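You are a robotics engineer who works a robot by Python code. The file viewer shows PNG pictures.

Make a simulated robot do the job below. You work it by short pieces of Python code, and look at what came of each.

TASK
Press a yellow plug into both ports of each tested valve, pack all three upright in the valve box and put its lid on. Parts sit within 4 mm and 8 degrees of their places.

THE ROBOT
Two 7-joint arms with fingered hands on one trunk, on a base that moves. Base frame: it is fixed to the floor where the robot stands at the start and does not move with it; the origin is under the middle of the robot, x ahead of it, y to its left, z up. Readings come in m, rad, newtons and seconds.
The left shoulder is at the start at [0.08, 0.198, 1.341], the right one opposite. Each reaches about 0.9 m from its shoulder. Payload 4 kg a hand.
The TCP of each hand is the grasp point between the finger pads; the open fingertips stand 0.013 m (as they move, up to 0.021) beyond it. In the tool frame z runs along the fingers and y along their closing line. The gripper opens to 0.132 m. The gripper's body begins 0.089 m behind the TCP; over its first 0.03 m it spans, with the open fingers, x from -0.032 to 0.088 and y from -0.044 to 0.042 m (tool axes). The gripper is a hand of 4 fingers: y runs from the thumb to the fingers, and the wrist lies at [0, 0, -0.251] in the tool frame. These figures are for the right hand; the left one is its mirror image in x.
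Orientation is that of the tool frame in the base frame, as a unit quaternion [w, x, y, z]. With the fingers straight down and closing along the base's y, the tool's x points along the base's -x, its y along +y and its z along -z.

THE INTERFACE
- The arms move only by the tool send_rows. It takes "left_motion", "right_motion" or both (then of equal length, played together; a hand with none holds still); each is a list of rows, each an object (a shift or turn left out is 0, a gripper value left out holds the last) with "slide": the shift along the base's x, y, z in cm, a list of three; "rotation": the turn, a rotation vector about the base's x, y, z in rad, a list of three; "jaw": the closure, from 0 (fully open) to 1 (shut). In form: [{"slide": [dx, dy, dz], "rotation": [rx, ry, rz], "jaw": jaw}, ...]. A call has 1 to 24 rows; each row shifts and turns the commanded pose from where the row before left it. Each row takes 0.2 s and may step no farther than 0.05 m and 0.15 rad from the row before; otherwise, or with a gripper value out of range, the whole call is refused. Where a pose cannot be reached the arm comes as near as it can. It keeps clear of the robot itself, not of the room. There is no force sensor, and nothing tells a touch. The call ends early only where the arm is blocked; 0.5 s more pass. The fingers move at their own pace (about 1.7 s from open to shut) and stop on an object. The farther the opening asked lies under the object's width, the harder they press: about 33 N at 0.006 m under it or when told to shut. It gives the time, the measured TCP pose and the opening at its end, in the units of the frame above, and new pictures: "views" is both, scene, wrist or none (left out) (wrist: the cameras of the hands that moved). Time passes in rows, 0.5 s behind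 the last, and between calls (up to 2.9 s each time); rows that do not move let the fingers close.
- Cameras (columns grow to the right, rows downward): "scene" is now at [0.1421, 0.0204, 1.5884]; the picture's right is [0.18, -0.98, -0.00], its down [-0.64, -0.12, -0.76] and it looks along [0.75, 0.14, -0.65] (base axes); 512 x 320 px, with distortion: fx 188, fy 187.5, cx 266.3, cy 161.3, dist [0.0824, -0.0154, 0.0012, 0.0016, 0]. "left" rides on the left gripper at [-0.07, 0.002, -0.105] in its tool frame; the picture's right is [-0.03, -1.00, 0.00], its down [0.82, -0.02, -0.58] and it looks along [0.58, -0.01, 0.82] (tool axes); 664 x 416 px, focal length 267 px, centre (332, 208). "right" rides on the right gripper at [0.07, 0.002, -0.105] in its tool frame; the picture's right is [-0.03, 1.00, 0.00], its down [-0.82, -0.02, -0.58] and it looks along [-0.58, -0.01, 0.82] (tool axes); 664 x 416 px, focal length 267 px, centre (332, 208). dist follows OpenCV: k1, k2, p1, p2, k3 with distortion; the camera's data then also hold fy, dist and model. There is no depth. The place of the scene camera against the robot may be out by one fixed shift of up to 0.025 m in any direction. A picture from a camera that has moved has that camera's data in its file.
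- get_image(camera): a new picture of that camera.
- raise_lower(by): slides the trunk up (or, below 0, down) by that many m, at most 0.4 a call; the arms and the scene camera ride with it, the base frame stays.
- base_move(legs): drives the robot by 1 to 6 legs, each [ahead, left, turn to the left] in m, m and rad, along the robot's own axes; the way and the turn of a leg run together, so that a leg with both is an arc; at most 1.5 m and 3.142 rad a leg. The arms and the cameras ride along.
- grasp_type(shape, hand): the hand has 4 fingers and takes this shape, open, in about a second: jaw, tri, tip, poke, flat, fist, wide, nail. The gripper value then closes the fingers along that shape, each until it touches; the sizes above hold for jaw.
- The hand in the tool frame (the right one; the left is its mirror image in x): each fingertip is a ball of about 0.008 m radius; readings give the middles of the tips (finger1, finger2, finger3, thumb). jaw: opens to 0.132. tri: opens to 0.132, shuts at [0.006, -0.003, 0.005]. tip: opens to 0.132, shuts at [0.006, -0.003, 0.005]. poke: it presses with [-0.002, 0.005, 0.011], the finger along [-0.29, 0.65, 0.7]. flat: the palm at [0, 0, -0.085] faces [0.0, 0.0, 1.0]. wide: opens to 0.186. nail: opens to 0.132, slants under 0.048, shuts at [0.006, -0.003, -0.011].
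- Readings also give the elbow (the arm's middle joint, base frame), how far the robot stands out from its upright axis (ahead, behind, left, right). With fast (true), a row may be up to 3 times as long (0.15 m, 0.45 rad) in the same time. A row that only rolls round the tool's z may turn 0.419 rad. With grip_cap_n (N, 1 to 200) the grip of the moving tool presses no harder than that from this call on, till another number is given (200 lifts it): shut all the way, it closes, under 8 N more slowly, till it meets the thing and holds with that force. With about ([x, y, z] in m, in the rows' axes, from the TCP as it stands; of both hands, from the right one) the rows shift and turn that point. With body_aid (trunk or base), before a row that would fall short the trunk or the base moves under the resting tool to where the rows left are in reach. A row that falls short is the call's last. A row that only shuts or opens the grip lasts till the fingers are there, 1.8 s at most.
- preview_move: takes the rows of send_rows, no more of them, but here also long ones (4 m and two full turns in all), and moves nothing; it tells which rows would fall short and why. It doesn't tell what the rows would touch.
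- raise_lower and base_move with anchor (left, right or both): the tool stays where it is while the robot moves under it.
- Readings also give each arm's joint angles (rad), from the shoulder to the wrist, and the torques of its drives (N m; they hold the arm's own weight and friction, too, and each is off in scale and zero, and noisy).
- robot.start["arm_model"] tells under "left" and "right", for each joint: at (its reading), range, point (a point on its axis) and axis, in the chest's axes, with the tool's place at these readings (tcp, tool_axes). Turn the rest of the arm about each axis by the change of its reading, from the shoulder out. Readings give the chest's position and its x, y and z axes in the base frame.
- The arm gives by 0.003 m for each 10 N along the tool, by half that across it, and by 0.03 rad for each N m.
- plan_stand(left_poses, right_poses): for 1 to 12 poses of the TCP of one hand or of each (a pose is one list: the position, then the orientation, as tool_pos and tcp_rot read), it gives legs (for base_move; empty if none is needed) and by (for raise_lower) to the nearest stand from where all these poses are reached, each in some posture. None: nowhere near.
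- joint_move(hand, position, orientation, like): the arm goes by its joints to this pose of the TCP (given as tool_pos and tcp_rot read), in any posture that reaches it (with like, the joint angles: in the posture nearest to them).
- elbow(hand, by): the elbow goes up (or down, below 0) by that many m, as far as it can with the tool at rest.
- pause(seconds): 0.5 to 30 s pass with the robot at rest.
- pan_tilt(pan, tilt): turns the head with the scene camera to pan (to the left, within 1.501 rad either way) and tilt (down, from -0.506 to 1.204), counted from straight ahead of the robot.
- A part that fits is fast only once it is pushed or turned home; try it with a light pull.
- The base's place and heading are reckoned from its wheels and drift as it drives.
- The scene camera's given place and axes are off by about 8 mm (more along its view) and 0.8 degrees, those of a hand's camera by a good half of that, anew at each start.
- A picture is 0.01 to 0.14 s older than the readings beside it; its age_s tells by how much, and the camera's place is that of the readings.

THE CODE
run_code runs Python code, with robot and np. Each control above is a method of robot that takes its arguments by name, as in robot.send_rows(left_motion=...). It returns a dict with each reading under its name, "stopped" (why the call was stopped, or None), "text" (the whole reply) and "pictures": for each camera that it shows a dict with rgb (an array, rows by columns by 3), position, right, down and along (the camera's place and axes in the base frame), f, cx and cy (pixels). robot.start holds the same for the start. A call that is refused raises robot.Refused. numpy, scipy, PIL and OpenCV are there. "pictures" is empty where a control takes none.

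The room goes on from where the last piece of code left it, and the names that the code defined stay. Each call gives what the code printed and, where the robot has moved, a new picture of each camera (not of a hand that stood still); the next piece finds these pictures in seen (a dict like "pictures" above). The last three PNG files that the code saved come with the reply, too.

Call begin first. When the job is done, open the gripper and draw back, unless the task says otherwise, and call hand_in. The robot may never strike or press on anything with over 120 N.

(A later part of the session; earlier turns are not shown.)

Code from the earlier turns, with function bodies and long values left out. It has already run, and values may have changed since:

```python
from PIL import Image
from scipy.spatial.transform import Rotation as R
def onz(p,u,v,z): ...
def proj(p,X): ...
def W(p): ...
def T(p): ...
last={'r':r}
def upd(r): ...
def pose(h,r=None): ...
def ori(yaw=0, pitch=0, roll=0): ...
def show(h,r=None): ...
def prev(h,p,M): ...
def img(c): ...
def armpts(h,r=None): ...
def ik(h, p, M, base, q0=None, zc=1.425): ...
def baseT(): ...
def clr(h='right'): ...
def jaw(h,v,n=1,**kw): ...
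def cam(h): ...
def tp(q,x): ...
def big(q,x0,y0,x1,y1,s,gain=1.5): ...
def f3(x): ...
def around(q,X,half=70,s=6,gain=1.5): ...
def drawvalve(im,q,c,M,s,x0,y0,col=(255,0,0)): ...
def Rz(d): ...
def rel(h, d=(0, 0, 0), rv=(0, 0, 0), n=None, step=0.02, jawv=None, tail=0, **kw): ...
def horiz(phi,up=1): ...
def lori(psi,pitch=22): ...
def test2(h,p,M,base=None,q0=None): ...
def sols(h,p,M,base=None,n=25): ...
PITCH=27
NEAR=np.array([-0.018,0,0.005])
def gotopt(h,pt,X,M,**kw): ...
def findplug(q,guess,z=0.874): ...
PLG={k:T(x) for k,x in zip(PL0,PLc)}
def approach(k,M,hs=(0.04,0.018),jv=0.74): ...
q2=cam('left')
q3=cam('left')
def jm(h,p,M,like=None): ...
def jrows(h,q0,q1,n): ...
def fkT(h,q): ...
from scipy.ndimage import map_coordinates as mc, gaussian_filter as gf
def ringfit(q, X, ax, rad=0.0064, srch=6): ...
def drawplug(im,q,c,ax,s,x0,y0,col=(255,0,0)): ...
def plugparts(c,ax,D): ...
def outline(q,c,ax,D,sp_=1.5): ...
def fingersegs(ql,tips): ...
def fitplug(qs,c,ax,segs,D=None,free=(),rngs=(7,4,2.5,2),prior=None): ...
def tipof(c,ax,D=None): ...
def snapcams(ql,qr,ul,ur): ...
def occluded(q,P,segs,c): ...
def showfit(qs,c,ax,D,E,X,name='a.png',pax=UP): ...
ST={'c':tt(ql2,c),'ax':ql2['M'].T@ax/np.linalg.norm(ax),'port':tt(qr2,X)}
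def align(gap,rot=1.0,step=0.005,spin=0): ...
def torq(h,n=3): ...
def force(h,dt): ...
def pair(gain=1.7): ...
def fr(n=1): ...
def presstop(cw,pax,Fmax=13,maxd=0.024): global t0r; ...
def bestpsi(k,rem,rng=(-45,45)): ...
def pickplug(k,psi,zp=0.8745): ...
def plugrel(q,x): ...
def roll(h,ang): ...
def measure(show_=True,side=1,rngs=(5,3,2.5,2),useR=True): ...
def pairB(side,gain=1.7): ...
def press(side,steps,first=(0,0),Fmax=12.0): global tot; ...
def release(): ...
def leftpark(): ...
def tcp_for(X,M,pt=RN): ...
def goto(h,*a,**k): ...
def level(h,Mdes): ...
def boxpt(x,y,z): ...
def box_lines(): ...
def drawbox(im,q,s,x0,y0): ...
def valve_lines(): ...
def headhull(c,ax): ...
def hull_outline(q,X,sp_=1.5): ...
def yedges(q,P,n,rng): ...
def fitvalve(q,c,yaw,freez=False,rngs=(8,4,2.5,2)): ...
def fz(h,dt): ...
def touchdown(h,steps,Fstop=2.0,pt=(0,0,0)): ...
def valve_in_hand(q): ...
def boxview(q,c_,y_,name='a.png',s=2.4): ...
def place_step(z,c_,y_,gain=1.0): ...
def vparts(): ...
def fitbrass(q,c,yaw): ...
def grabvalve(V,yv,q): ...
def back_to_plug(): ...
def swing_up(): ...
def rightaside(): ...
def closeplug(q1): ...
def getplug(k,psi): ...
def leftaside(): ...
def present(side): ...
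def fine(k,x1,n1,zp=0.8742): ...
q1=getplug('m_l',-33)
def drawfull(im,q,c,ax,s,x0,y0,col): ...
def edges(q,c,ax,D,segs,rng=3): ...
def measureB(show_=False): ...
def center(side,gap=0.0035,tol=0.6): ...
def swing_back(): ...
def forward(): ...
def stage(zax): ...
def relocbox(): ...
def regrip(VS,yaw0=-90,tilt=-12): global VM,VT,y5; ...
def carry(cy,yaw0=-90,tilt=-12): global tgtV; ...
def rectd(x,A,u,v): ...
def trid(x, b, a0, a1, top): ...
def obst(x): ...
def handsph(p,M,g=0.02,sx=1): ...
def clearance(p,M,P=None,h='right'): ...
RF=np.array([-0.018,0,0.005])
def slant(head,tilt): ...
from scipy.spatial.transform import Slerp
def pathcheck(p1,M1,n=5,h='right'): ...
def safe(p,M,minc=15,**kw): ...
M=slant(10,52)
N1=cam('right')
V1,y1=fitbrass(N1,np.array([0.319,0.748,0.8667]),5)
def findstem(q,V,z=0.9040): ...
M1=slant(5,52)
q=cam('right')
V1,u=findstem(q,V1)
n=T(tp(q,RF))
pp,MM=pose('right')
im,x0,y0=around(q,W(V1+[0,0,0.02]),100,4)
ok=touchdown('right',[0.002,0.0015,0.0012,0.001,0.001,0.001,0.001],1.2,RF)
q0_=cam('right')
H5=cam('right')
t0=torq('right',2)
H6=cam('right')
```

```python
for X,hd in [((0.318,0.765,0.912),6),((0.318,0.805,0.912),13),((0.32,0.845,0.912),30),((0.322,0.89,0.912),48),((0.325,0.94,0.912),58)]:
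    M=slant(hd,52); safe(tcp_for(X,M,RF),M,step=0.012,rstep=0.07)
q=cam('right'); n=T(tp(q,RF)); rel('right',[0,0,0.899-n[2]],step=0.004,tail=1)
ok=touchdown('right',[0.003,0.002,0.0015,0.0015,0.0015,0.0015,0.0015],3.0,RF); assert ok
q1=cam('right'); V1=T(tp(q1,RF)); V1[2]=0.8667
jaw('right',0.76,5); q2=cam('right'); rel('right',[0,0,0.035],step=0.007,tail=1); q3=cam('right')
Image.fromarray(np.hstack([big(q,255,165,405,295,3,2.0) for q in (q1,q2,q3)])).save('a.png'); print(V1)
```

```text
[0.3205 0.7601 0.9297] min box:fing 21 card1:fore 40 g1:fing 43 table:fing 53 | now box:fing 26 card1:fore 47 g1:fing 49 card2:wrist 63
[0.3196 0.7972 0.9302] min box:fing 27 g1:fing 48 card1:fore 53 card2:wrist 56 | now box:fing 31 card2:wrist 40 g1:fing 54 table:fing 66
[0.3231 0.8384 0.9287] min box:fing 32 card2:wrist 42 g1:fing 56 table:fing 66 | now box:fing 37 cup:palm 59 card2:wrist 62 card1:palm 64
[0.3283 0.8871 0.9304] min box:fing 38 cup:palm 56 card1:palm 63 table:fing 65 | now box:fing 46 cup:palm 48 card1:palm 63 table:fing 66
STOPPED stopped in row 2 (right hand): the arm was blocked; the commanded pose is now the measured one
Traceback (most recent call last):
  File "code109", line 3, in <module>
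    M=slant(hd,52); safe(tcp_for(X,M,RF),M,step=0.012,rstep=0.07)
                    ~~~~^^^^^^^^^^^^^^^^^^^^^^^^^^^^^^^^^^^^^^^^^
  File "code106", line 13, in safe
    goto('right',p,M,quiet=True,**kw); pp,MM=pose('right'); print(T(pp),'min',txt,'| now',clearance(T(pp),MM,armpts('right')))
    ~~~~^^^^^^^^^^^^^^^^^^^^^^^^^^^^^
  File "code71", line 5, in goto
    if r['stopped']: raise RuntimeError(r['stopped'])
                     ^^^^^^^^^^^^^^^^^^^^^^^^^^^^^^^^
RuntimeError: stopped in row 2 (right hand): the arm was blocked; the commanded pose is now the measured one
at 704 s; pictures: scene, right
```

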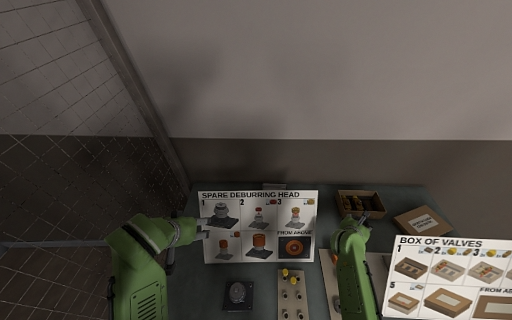

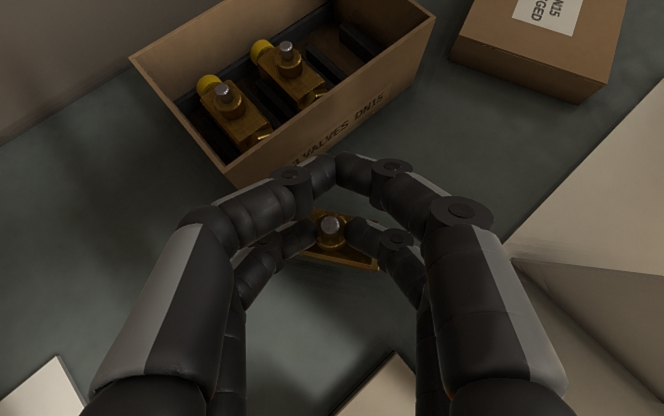

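```python
print(last['r']['text']); show('right'); P=armpts('right'); print(P); pp,MM=pose('right'); print(clearance(T(pp),MM,P))
Sx=img('scene'); Image.fromarray(big(Sx,280,180,440,320,6,1.5)).save('a.png')
```

```text
t: 703.6
left_tool_pos: [1.4229, 0.473, 1.1019]
left_tcp_rot: [0.134, 0.824, -0.503, 0.223]
left_opening: 0.0524
left_shape: jaw
left_fingertips: [[-0.0178, 0.0337, 0.0058], [0.0182, 0.0339, 0.005], [0.0182, -0.0339, 0.0063], [-0.0182, -0.0344, 0.0048]]
left_joint angles: [0.115, -0.668, 0.768, 2.236, 2.37, 2.276, 0.661]
left_joint torques: [0.64, 4.22, 7.05, 3.69, -0.09, -0.04, 0.01]
left_elbow: [1.2266, 0.7943, 1.1304]
right_tool_pos: [0.9382, 0.1117, 0.9277]
right_tcp_rot: [-0.348, -0.549, 0.711, -0.267]
right_opening: 0.0025
right_shape: jaw
right_fingertips: [[0.018, 0.0067, 0.004], [-0.0177, 0.0127, 0.0047], [-0.0183, -0.0146, 0.0044], [0.0183, -0.0028, 0.0035]]
right_joint angles: [0.169, -0.686, 0.984, 1.175, 2.253, 0.887, -0.93]
right_joint torques: [-1.06, 7.4, 12.25, 10.12, -0.94, -1.08, -0.06]
right_elbow: [0.8978, 0.5914, 1.1494]
right joints allow a turn about the tool's z of: [4.014, 0.0]
trunk travel left (down, up): [-0.838, 0.002]
robot x, y, heading: [1.0439, 0.7324, -1.099]
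stands out: [0.53, 0.275, 0.289, 0.411]
chest position: [1.0466, 0.7298, 1.4278]
chest axes: [[0.4548, -0.8906, -0.0013], [0.8906, 0.4548, 0.0005], [0.0002, -0.0014, 1.0]]
head pan, tilt: [0.002, 0.799]
stopped in row 2 (right hand): the arm was blocked; the commanded pose is now the measured one
right T [0.3287 0.8858 0.9277] z-axis [ 0.5862 -0.5274 -0.615 ] y-axis [-0.6674 -0.7447  0.0024] open 0.0025 q [0.169, -0.686, 0.984, 1.175, 2.253, 0.887, -0.93] stopped stopped in row 2 (right hand): the arm was blocked; the commanded pose is now the measured one
[[-0.0939  1.0666  1.5279]
 [-0.0939  1.0667  1.4278]
 [-0.1987  1.0847  1.2979]
 [-0.1162  1.0707  1.1479]
 [-0.0239  1.0547  1.1026]
 [ 0.1796  1.0197  1.0823]
 [ 0.2206  0.9828  1.0392]
 [ 0.3268  0.8872  0.9276]]
box:fing 44 cup:palm 46 card1:palm 63 table:fing 63
at 704 s; pictures: a.png
```

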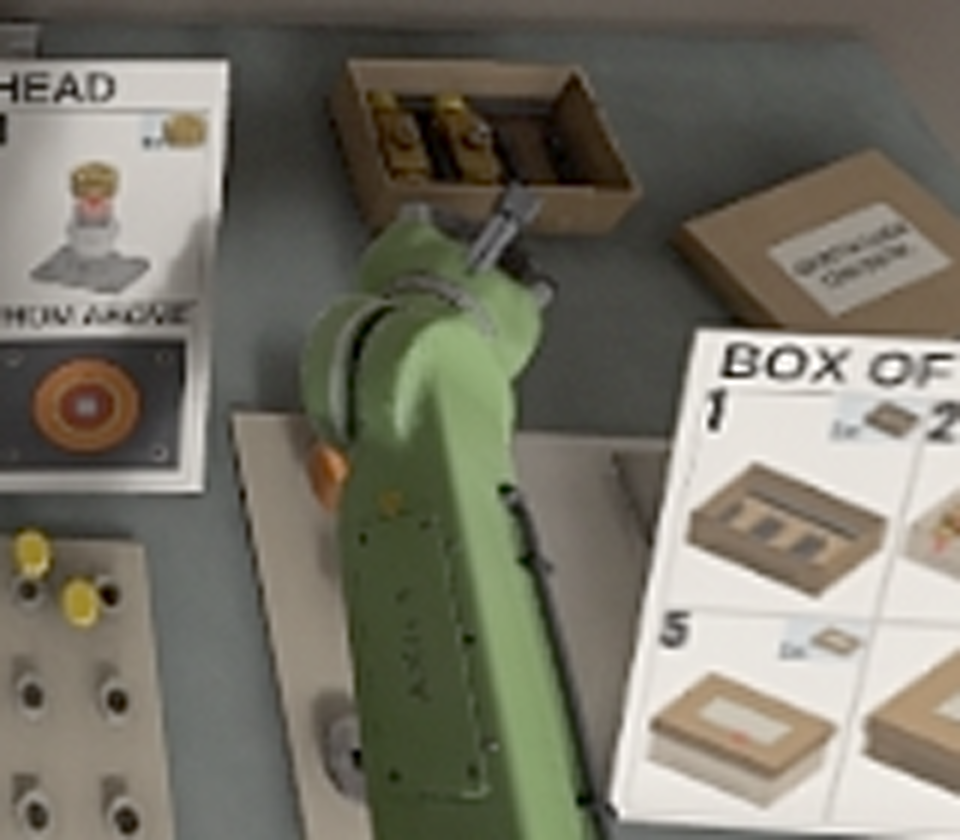

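```python
r=upd(robot.base_move(legs=[[-0.06,0,0]],anchor='right')); print(r['stopped'],baseT()); show('right')
for X,hd in [((0.325,0.915,0.912),50),((0.328,0.945,0.912),53)]:
    M=slant(hd,52); safe(tcp_for(X,M,RF),M,step=0.012,rstep=0.07)
q=cam('right'); n=T(tp(q,RF)); rel('right',[0,0,0.899-n[2]],step=0.004,tail=1)
ok=touchdown('right',[0.003,0.002,0.0015,0.0015,0.0015,0.0015,0.0015],3.0,RF); assert ok
q1=cam('right'); V1=T(tp(q1,RF)); V1[2]=0.8667
jaw('right',0.76,5); q2=cam('right'); rel('right',[0,0,0.035],step=0.007,tail=1); q3=cam('right')
Image.fromarray(np.hstack([big(q,255,165,405,295,3,2.0) for q in (q1,q2,q3)])).save('a.png'); print(V1)
```

```text
None [-0.2328  1.2656 -0.2292]
right T [0.3289 0.8851 0.9283] z-axis [ 0.5865 -0.5267 -0.6154] y-axis [-0.6663 -0.7456  0.0031] open 0.0025 q [0.138, -0.454, 0.934, 1.005, 2.229, 0.92, -0.915] stopped None
[0.3298 0.9093 0.9266] min box:fing 44 cup:palm 47 table:fing 64 card1:palm 66 | now cup:fing 41 box:fing 47 card2:palm 52 table:fing 62
[0.3355 0.9441 0.9314] min card2:palm 27 cup:fing 41 box:fing 65 table:fing 65 | now card2:palm 24 cup:fing 44 table:fing 67 box:fing 68
0.003 0.04 [ 0.2 -0.2 -0.1] [0.3268 0.9465 0.895 ]
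0.005 0.23 [ 0.  -0.   0.2] [0.3267 0.9457 0.8937]
0.0065 1.64 [ 0.1 -0.3  1.6] [0.3282 0.9469 0.8931]
0.008 5.66 [-0.1 -0.2  5.7] [0.3283 0.9468 0.8929]
[0.3283 0.9468 0.8667]
at 722 s; pictures: scene, right, left, a.png
```

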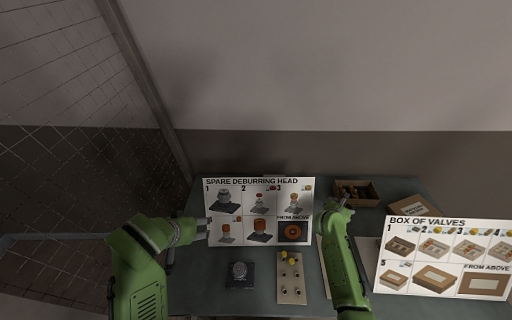

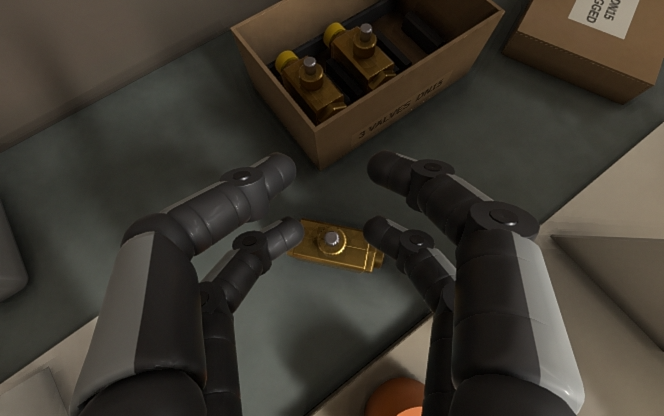

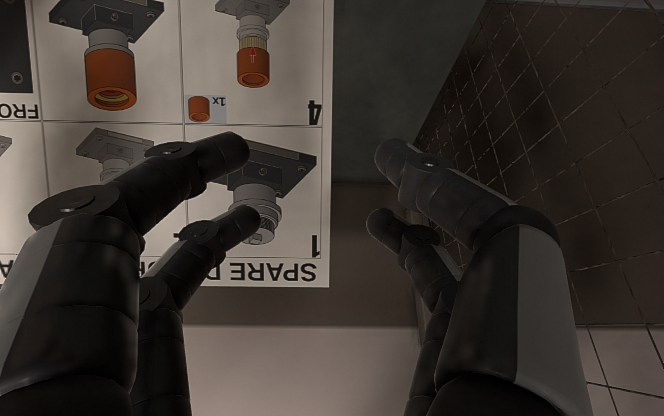

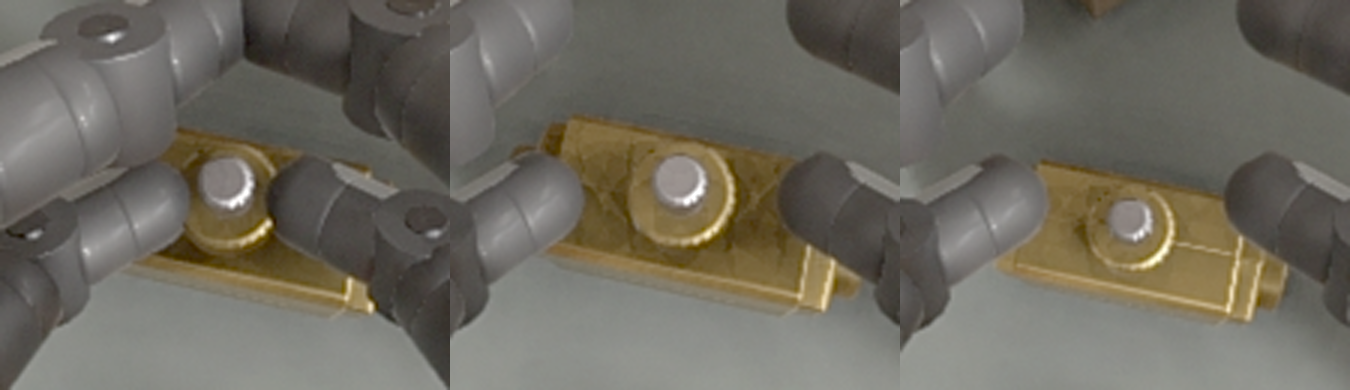

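```python
M=slant(50,30); safe(tcp_for((0.33,0.94,0.965),M,RF),M,step=0.015,rstep=0.08)
safe([0.335,0.945,0.985],ori(100,0,-5),step=0.015,rstep=0.1)
safe([0.328,0.947,0.96],ori(42,0),jaw=0.62)
K1=cam('right'); V1,y1=fitbrass(K1,V1,42); print(V1,y1)
safe([V1[0],V1[1],0.918],ori(y1,0))
K2=cam('right'); V1,y1=fitbrass(K2,V1,y1); print(V1,y1,T(K2['tcp']))
print(pathcheck([V1[0],V1[1],0.873],ori(y1,0)))
grabvalve(V1,y1,K2)
```

```text
[0.3426 0.9326 0.979 ] min card2:palm 35 cup:fing 60 box:fing 76 table:fing 88 | now card2:fing 54 card1:palm 77 box:fing 89 cup:fing 98
[0.3337 0.9446 0.9846] min card2:palm 53 card1:palm 82 box:fing 89 cup:fing 97 | now card2:palm 65 box:fing 84 card1:palm 93 cup:fing 103
[0.3294 0.9477 0.9602] min card1:cam 58 box:fing 61 card2:fing 63 cup:fing 83 | now card1:cam 59 box:fing 61 card2:fing 62 cup:fing 84
[0.3276 0.9471 0.8667] 41.066715064769184
[0.3269 0.9445 0.9196] min box:fing 27 card1:fore 53 cup:fing 61 card2:fing 69 | now box:fing 27 card1:fore 51 cup:fing 61 card2:fing 71
[0.3292 0.9471 0.8667] 41.19300197431235 [0.3279 0.9467 0.9191]
(7.0, 'box:fing 7 table:fing 30 card1:fore 42 cup:fing 50')
[0.3287 0.946  0.8667] 41.3088711135304 [0.3274 0.9453 0.8945] c1 0.086 c2 0.133
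[0.3264 0.9464 0.8709] c1 0.083 c2 0.133
0.0245 [[0.0177, 0.0168, 0.0048], [-0.0186, 0.018, 0.0031], [-0.0184, -0.0204, 0.0043], [0.0177, -0.02, 0.0045]]
at 736 s; pictures: scene, right, a.png
```

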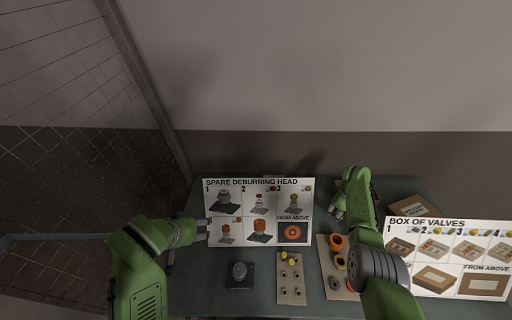

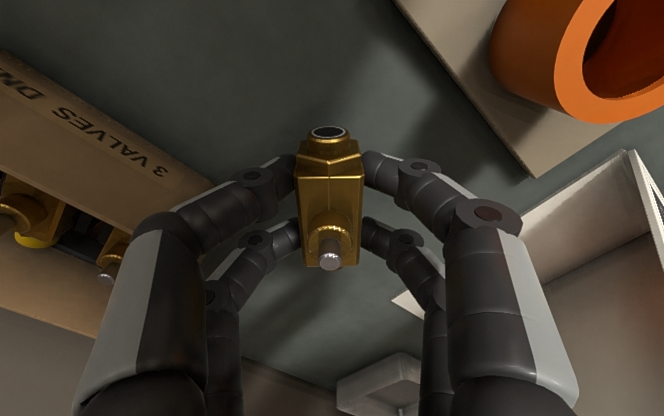

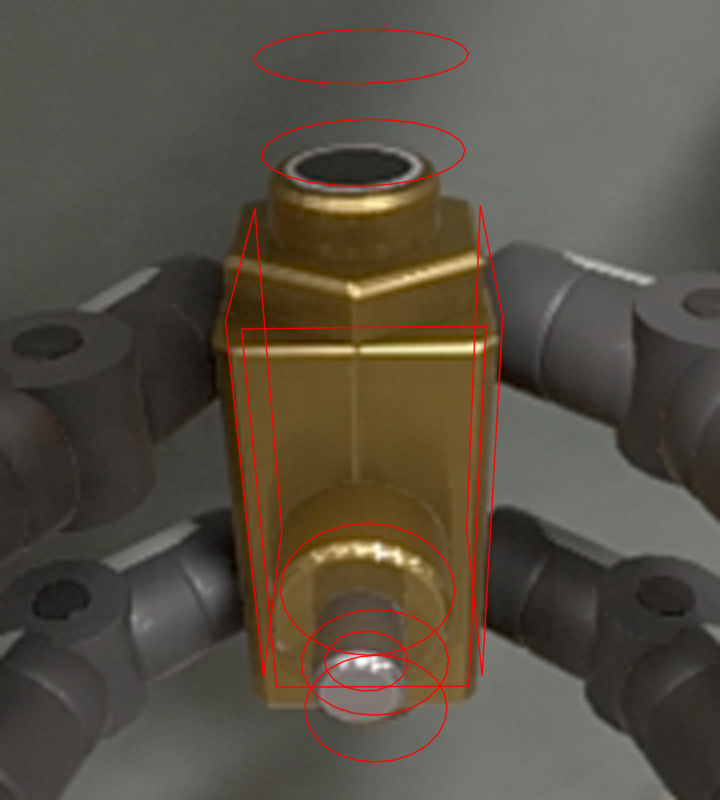

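```python
import inspect
print(baseT()); print(pose('right')); print(ST); print(PLG)
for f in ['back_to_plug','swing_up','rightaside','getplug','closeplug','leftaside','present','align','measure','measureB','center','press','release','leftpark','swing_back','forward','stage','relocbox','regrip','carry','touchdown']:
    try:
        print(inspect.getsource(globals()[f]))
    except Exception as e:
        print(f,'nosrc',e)
```

```text
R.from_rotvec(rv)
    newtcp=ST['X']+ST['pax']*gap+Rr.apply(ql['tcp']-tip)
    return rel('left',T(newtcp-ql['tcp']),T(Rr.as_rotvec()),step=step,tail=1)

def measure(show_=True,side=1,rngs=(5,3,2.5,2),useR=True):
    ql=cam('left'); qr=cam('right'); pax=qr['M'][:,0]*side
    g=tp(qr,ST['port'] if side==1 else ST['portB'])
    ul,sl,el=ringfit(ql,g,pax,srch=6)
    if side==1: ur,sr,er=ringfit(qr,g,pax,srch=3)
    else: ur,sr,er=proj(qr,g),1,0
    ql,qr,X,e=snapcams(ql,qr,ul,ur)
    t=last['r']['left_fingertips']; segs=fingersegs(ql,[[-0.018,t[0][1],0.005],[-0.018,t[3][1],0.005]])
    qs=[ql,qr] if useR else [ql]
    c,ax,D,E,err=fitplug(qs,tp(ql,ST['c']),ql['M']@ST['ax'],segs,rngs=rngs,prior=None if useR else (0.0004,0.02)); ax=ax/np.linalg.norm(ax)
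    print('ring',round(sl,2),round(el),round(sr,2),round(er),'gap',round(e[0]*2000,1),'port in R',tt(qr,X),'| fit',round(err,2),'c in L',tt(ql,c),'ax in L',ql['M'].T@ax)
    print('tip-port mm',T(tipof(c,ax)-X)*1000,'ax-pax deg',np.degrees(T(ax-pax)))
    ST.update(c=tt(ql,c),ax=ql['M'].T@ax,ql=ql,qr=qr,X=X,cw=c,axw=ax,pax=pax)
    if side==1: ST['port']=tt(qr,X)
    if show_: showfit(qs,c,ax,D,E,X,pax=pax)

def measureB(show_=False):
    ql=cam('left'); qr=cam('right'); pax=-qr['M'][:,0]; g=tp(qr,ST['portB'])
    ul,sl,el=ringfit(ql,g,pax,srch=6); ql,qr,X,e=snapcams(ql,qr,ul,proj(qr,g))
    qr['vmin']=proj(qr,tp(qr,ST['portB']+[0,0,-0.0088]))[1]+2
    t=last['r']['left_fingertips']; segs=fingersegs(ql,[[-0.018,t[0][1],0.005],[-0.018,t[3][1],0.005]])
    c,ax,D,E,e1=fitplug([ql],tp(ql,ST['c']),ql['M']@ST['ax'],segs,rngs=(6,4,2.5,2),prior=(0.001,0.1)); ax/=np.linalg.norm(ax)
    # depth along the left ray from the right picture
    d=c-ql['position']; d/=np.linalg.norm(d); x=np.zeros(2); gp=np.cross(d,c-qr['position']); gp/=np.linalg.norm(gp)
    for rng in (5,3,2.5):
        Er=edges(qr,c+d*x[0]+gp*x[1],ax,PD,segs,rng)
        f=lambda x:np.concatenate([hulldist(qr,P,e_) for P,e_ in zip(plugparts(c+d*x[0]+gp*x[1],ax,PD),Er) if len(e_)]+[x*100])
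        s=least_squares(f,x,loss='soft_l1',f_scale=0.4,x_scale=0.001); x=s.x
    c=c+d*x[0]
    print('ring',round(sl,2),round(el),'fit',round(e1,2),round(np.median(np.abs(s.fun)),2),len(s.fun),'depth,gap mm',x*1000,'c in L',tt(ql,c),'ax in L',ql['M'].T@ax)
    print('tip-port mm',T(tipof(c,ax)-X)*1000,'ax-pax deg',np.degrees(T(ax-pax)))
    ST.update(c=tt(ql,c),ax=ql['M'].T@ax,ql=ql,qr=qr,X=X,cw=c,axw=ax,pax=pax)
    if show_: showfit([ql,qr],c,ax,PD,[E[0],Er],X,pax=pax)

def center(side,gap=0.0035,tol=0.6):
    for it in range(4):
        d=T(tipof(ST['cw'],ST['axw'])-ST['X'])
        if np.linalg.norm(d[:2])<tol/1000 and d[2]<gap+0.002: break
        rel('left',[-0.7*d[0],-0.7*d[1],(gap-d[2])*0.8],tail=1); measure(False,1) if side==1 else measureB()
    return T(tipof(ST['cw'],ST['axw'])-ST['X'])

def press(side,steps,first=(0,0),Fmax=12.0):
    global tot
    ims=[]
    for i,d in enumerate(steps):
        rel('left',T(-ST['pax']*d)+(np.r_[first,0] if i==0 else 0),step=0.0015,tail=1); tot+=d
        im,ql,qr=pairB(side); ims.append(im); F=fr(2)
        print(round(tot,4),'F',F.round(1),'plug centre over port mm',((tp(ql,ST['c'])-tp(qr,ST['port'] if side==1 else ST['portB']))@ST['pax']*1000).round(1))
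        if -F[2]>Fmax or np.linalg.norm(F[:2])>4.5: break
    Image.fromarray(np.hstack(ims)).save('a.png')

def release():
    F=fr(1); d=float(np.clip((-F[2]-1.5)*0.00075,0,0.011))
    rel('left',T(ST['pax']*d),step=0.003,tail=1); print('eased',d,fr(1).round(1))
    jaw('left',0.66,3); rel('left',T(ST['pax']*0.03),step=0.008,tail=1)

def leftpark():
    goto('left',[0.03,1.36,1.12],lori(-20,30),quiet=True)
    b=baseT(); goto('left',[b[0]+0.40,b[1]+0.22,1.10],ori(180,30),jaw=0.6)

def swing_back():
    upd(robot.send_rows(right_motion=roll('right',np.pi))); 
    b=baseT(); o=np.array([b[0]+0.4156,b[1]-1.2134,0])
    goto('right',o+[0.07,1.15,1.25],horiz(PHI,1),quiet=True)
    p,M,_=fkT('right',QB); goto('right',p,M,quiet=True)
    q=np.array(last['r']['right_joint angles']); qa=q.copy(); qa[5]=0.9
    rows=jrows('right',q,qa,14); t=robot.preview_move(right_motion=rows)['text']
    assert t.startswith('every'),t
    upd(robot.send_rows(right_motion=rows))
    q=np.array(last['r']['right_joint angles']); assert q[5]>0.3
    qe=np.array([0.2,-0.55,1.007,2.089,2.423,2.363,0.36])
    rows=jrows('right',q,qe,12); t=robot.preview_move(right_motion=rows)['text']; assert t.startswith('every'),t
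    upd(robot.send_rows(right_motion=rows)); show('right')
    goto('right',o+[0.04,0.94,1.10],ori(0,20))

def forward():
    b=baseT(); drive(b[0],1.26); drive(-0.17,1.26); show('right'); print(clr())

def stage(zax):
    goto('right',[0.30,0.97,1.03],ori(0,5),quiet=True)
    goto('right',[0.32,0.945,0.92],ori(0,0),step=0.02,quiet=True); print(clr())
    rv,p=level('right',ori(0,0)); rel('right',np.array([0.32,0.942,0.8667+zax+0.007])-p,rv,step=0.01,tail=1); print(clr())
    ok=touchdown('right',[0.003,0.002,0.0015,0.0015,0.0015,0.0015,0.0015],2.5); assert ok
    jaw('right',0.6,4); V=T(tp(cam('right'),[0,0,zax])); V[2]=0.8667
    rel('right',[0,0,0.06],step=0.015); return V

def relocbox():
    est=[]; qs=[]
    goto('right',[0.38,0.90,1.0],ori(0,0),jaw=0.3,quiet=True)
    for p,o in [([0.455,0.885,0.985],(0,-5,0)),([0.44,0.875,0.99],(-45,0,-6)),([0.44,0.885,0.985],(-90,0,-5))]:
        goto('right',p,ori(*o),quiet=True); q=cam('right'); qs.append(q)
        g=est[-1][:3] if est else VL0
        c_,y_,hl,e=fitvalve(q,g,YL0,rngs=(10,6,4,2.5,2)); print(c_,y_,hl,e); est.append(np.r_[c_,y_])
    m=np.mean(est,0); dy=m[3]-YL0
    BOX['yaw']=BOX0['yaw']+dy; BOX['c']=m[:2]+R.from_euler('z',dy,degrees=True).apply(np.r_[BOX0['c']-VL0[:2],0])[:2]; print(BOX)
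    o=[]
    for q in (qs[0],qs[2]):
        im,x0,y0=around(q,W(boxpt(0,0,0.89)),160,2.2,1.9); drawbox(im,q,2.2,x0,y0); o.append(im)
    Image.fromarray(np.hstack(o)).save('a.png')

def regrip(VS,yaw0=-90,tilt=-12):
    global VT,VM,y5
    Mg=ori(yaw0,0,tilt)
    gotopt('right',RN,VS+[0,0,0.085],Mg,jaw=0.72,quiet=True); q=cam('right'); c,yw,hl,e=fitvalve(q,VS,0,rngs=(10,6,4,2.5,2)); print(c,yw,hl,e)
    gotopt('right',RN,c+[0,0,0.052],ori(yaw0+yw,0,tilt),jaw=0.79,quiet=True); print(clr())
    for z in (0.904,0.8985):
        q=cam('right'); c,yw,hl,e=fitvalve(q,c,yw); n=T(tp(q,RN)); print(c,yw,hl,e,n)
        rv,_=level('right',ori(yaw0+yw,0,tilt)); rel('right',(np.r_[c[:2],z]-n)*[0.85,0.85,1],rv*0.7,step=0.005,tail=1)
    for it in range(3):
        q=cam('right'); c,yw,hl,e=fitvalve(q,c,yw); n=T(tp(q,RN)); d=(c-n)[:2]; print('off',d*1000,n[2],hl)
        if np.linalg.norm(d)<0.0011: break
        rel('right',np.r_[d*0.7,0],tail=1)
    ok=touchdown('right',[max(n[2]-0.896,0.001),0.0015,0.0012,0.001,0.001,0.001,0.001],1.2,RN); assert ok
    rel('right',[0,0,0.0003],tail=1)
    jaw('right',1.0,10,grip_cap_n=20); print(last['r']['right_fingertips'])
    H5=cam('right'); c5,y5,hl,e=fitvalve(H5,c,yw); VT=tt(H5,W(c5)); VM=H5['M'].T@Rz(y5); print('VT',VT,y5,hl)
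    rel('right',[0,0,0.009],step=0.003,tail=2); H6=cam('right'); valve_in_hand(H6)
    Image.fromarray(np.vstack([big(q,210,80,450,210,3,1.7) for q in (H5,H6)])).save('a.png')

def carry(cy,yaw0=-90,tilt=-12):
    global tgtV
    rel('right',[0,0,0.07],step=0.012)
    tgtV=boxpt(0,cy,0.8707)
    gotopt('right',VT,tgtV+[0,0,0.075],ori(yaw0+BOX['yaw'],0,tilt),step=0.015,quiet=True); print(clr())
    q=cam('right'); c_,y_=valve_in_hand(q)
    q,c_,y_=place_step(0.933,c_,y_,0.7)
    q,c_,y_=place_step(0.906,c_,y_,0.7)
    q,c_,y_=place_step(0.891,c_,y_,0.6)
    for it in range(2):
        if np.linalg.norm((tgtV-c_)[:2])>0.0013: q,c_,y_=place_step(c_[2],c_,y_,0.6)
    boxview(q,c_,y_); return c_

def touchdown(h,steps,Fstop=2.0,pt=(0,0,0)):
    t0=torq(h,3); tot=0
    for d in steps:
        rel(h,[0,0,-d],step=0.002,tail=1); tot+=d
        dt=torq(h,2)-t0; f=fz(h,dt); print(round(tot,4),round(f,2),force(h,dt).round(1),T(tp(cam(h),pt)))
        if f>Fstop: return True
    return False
at 736 s; pictures: none, as the robot has not moved
```

```python
print(baseT()); print(pose('right')); print({k:v for k,v in ST.items() if k not in('ql','qr')}); print(PLG)
```

```text
[-0.2328  1.2656 -0.2292]
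(array([0.991 , 0.1426, 0.9011]), array([[-0.9309,  0.3654,  0.    ],
       [ 0.3654,  0.9309,  0.    ],
       [ 0.    ,  0.    , -1.    ]]))
{'c': array([-0.016 ,  0.0005,  0.0065]), 'ax': array([ 0.4758,  0.0024, -0.8795]), 'port': array([0.0372, 0.0003, 0.0049]), 'X': array([1.0949, 0.4815, 1.0671]), 'cw': array([1.0953, 0.4819, 1.0839]), 'axw': array([0.0252, 0.    , 0.9997]), 'pax': array([ 0.0133, -0.0008,  0.9999]), 'portB': array([-0.0368, -0.0003,  0.0047])}
{'n_l': array([0.0489, 1.1743, 0.874 ]), 'n_r': array([0.0579, 1.134 , 0.874 ]), 'm_r': array([0.0954, 1.1623, 0.874 ]), 'm_l': array([0.1231, 1.198 , 0.874 ]), 'f_r': array([0.1369, 1.1597, 0.8739]), 'f_l': array([0.1623, 1.1862, 0.8733])}
at 736 s; pictures: none, as the robot has not moved
```

```python
goto('right',[0.32,0.96,0.98],ori(20,0),step=0.015); print(clr())
q=cam('right')
im=big(q,160,40,500,300,3,1.7)
drawvalve(im,q,tp(q,[-0.001,-0.001,0.0045]),q['M']@np.diag([1,-1,-1.]),3,160,40)
Image.fromarray(im).save('a.png')
print(last['r']['right_fingertips'], last['r']['right_opening'] if 'right_opening' in last['r'] else [k for k in last['r']])
```

```text
right T [0.3228 0.9595 0.9825] z-axis [-0.0015 -0.0013 -1.    ] y-axis [-0.3409  0.9401 -0.0007] open 0.0245 q [0.218, 0.108, 0.913, 0.771, 2.33, 2.251, 0.195] stopped None
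c1 0.130 c2 0.120
[[0.0177, 0.0168, 0.0048], [-0.0186, 0.018, 0.0031], [-0.0183, -0.0192, 0.0038], [0.0189, -0.0193, 0.0036]] 0.0245
at 737 s; pictures: scene, right, a.png
```

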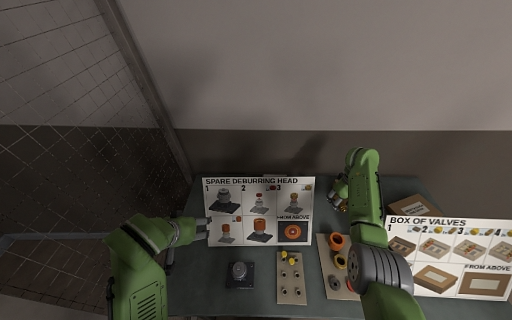

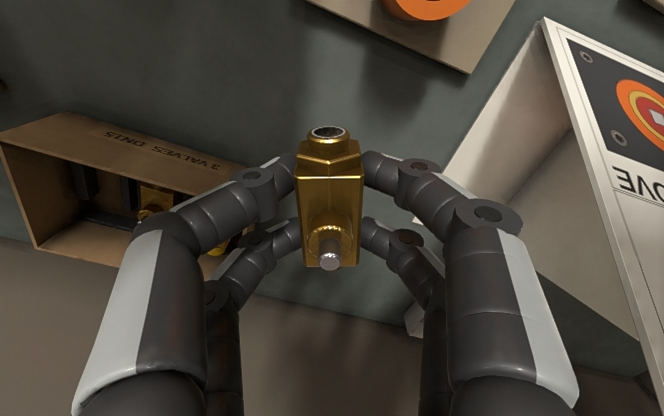

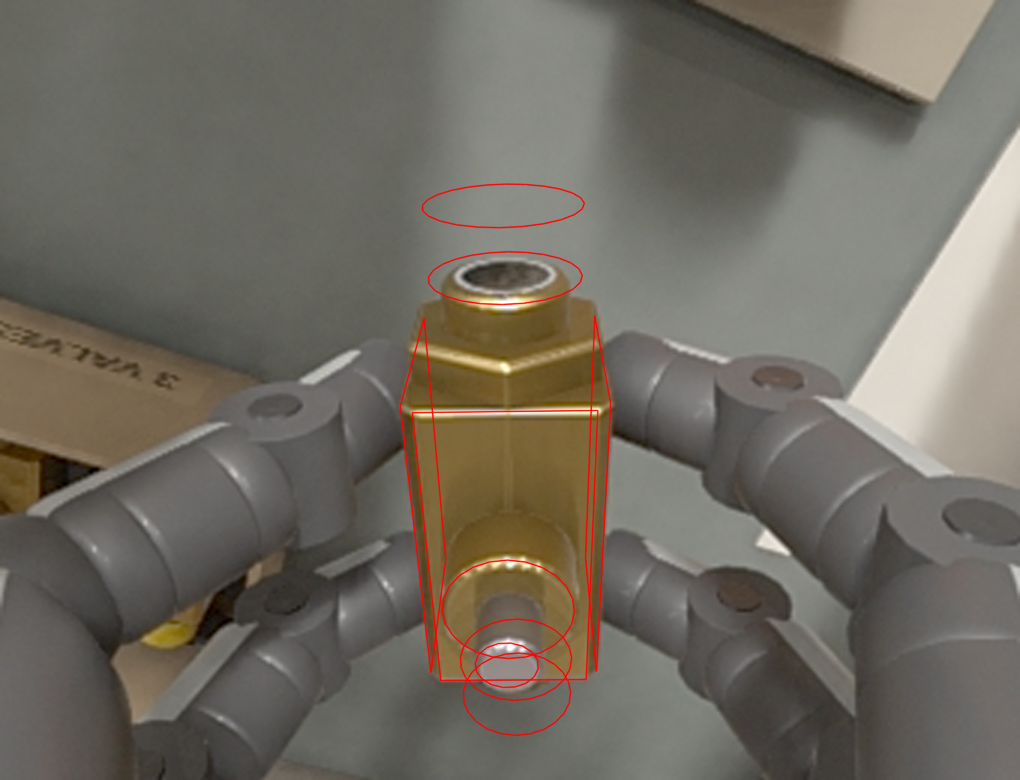

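```python
ST['port']=np.array([0.0363,-0.001,0.0046]); ST['portB']=np.array([-0.0378,-0.001,0.0046])
back_to_plug(); swing_up(); rightaside()
goto('left',[0.03,1.28,1.06],lori(10,27),jaw=0.74)
```

```text
right T [0.3296 0.9786 1.0382] z-axis [ 0.087   0.0031 -0.9962] y-axis [-0.0852  0.9964 -0.0044] open 0.0245 q [0.185, 0.037, 1.023, 0.895, 2.264, 2.384, 0.408] stopped None
c1 0.142 c2 0.101
right T [0.2786 1.0027 1.0784] z-axis [ 0.3452 -0.0055 -0.9385] y-axis [-0.0789  0.9963 -0.0348] open 0.0246 q [0.175, -0.394, 1.145, 1.419, 2.36, 2.295, 0.494] stopped None
c1 0.125 c2 0.113
base None [-0.4151  1.2583 -0.0573]
base None [-0.4195  1.2142 -0.0573]
right T [0.0365 0.9655 1.1909] z-axis [ 0.6451 -0.0053 -0.7641] y-axis [-0.1293  0.9848 -0.1159] open 0.0246 q [0.232, -0.707, 1.187, 2.014, 2.47, 2.267, 0.429] stopped None
[array([0.0894, 0.9113, 1.1959]), array([0.1432, 0.8784, 1.2175]), array([0.1966, 0.8737, 1.2523]), array([0.2475, 0.9018, 1.2914])]
right T [0.1388 1.1754 1.4553] z-axis [0.45   0.6481 0.6143] y-axis [ 0.8686 -0.4775 -0.1325] open 0.0249 q [0.012, -0.424, 1.21, 1.29, 2.288, -0.955, 0.529] stopped None
right T [0.0265 1.0104 1.0974] z-axis [0.2775 0.9607 0.0023] y-axis [ 0.9607 -0.2775  0.0059] open 0.0249 q [0.705, -0.286, 0.895, 0.909, 2.656, -2.651, 1.044] stopped None
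right T [0.0682 0.999  1.2398] z-axis [ 0.5022  0.8647 -0.0015] y-axis [ 0.8647 -0.5022 -0.0042] open 0.0257 q [0.703, -0.447, 1.134, 1.227, 2.382, -2.161, 1.103] stopped None
left T [0.0301 1.28   1.0579] z-axis [ 0.4488  0.0828 -0.8898] y-axis [ 0.1759 -0.9844 -0.0029] open 0.0347 q [-0.541, -0.291, 0.569, 1.974, 1.927, 2.377, 1.239] stopped None
at 759 s; pictures: scene, right, left
```

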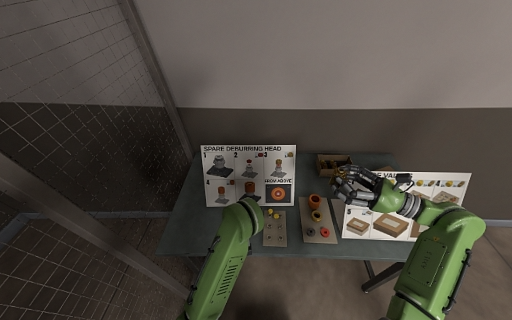

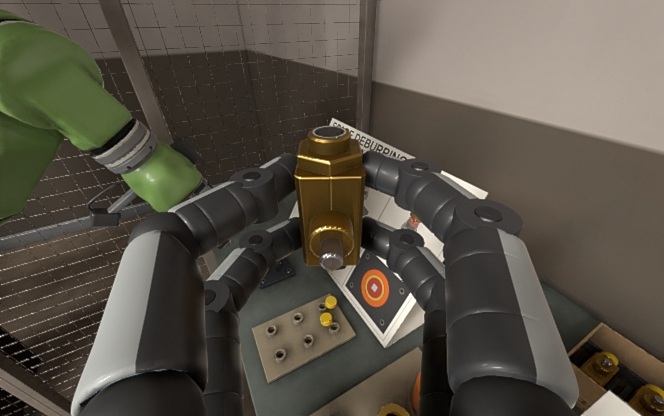

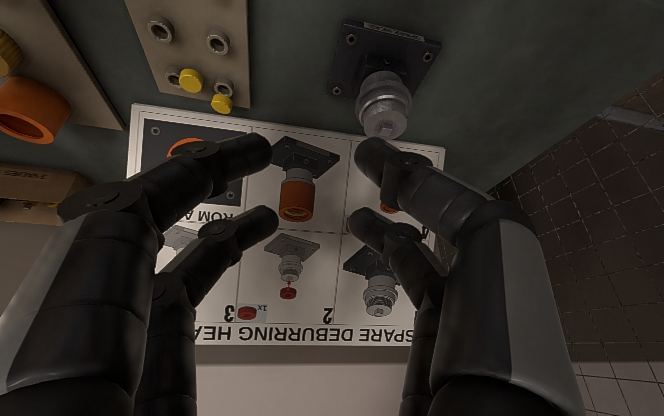

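```python
print(PITCH, NEAR)
M=lori(25,PITCH)
print(prev('left',PLG['f_r']+[0,0,0.085]-T(M@NEAR),M))
gotopt('left',NEAR,PLG['f_r']+[0,0,0.085],M,jaw=0.74,step=0.03)
q=cam('left')
for k in ('f_r','f_l'):
    print(k,findplug(q,PLG[k]))
im,x0,y0=around(q,W(PLG['f_r']),100,4,2.0); Image.fromarray(im).save('a.png')
```

```text
27 [-0.018  0.     0.005]
every row is in reach
left fingertips at the last pose, as now bent (base frame): [[1.08, 0.388, 0.961], [1.104, 0.368, 0.977], [1.135, 0.407, 0.977], [1.11, 0.427, 0.96]]
left T [0.1504 1.1667 0.974 ] z-axis [ 0.4063  0.1953 -0.8926] y-axis [ 0.4266 -0.9044 -0.0037] open 0.0347 q [-0.653, 0.351, 0.195, 1.312, 2.073, 1.988, 1.936] stopped None
f_r (array([0.1376, 1.16  , 0.874 ]), np.float64(0.011082539217356037), np.float64(0.2814172421550296))
f_l (array([0.1622, 1.1866, 0.874 ]), np.float64(0.010889311129139552), np.float64(0.3758992899817599))
at 761 s; pictures: scene, left, a.png
```

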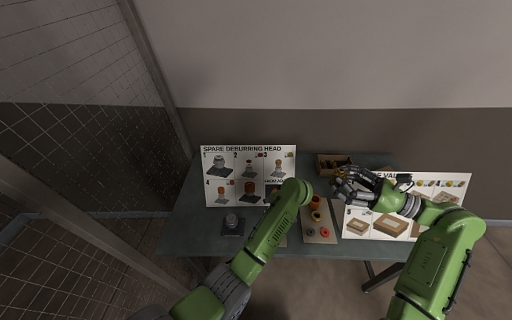

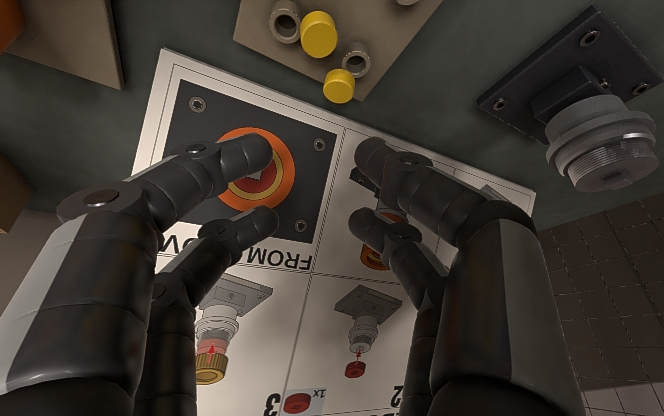

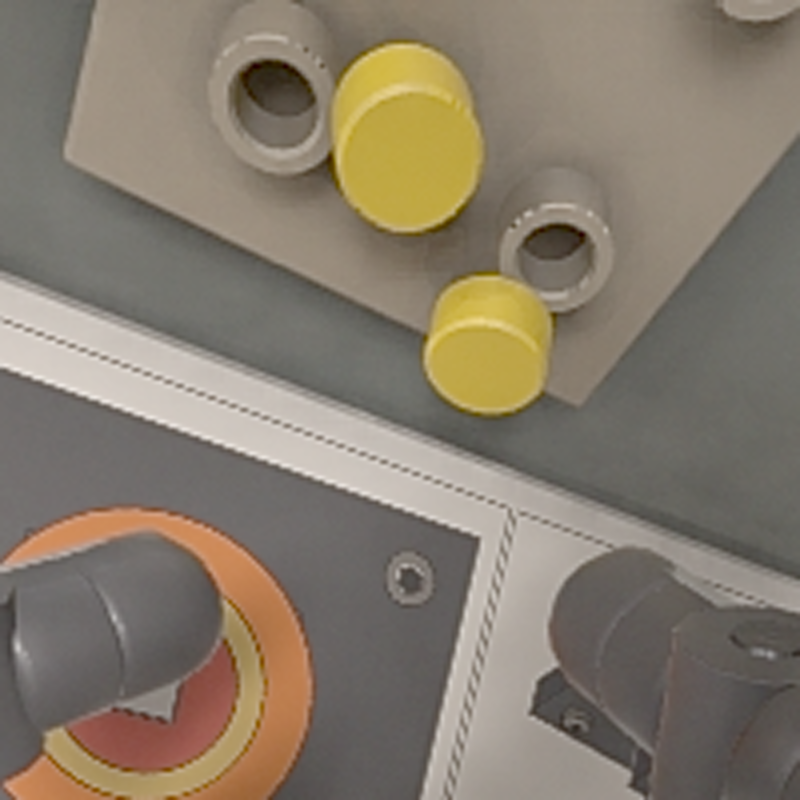

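```python
for u in [(x0+272/4,y0+105/4),(x0+556/4,y0+258/4)]:
    print([T(onz(q,*u,z))[:2] for z in (0.864,0.868)])
q1=getplug('f_l',15); print(clr('left'))
Image.fromarray(big(q1,220,60,420,240,4,2.0)).save('a.png')
```

```text
[array([0.1471, 1.1425]), array([0.1449, 1.1421])]
[array([0.1487, 1.1928]), array([0.1464, 1.1912])]
far [0.1638 1.1876 0.874 ] [0.1623 1.1862 0.8733] 0.0109 0.43
0.04 [0.1627 1.1883 0.8738] [ 0.     -0.0018  0.0394] [ 0.0853 -0.0921  0.9921] 0.1
0.018 [0.1627 1.1889 0.8738] [-0.0003  0.0006  0.0165] [ 0.0993 -0.0873  0.9912] 0.13
0.008 [0.1644 1.1888 0.8738] [-0.0016  0.0002  0.0111] [ 0.103  -0.088   0.9908] 0.15
d [-0.0011  0.      0.0014] ax [ 0.1184 -0.0801  0.9897] 0.11
c1 0.310 c2 0.264
at 766 s; pictures: scene, right, left, a.png
```

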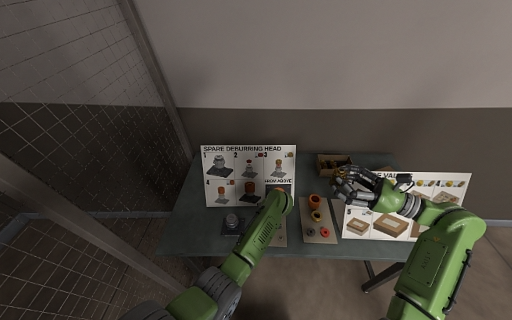

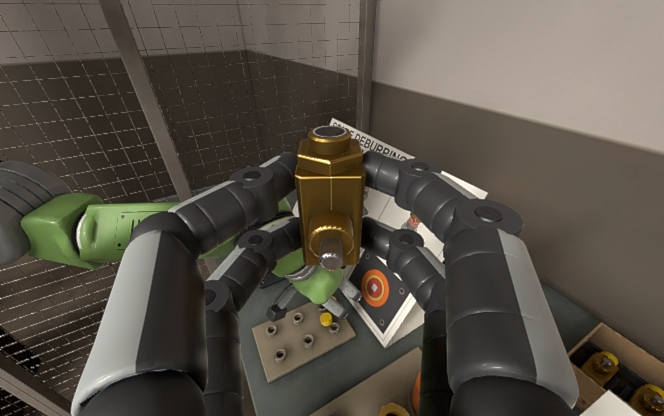

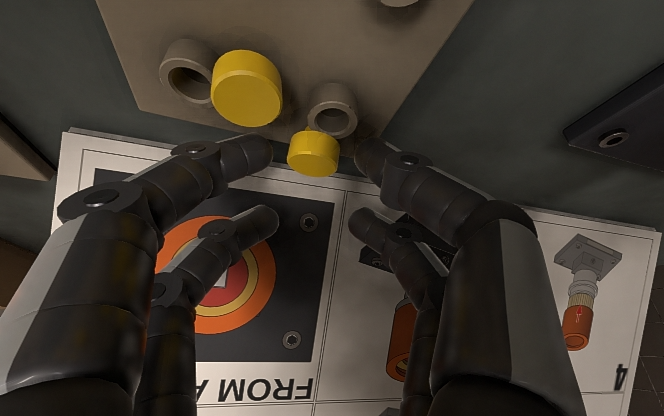

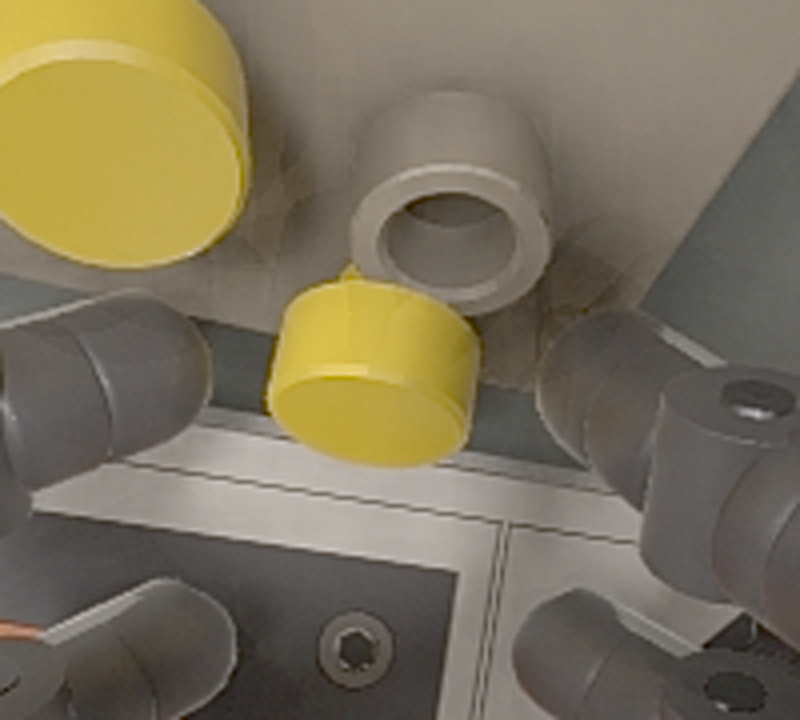

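```python
closeplug(q1)
```

```text
[[-0.0177, 0.0149, 0.0041], [0.0178, 0.0056, 0.0043], [0.0178, -0.0054, 0.0045], [-0.0179, -0.017, 0.0057]]
[[-0.0177, 0.0149, 0.0041], [0.0178, 0.0047, 0.0036], [0.0178, -0.0054, 0.0045], [-0.0176, -0.0163, 0.0042]]
at 770 s; pictures: scene, left, a.png
```

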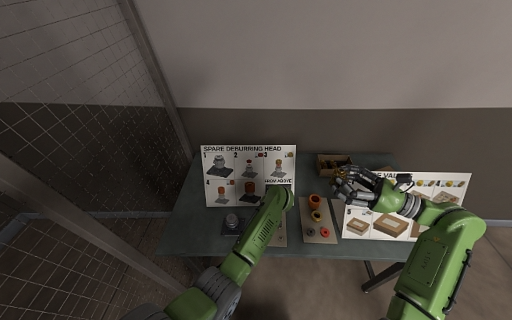

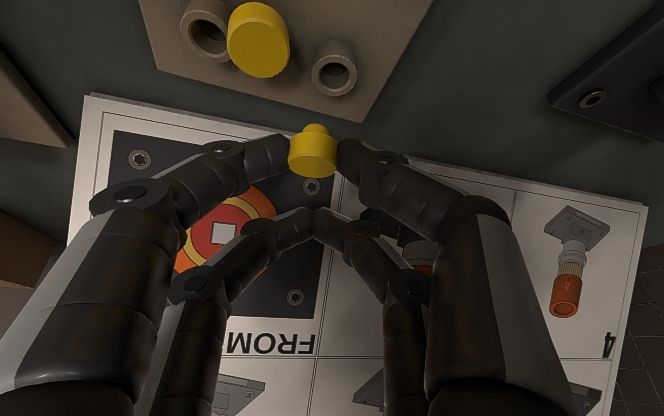

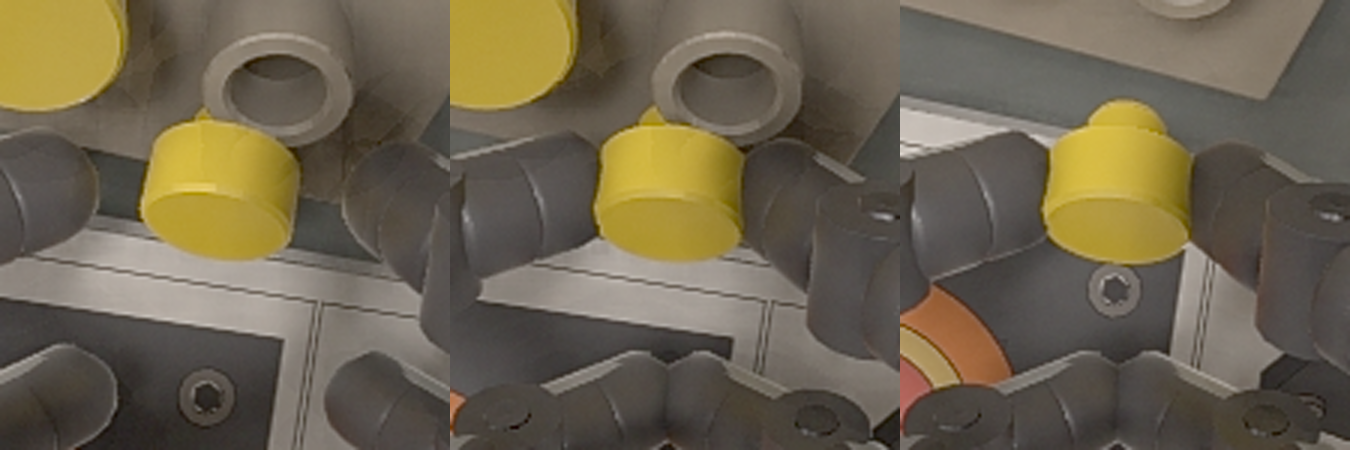

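```python
leftaside(); present(1); show('left')
```

```text
right T [0.0696 1.1914 1.0138] z-axis [ 0.2748  0.9615 -0.    ] y-axis [ 0.9615 -0.2748  0.    ] open 0.0255 q [0.197, -0.265, 0.663, 0.916, 2.152, -1.801, 0.305] stopped None
ring 1.02 26 1.05 24 gap 0.6 port in R [ 0.0357 -0.001   0.0056] | fit 0.26 c in L [-0.0181  0.0001  0.0032] ax in L [ 0.5954  0.0937 -0.7979]
tip-port mm [-2.6414  3.9233 16.7324] ax-pax deg [  3.6391 -10.2048  -1.0085]
left T [0.0781 1.1864 1.0901] z-axis [ 0.3385 -0.3066 -0.8896] y-axis [-0.6649 -0.7469  0.0044] open 0.0116 q [-0.422, -0.077, 0.627, 1.749, 2.428, 2.332, 0.476] stopped None
at 782 s; pictures: scene, right, left, a.png
```

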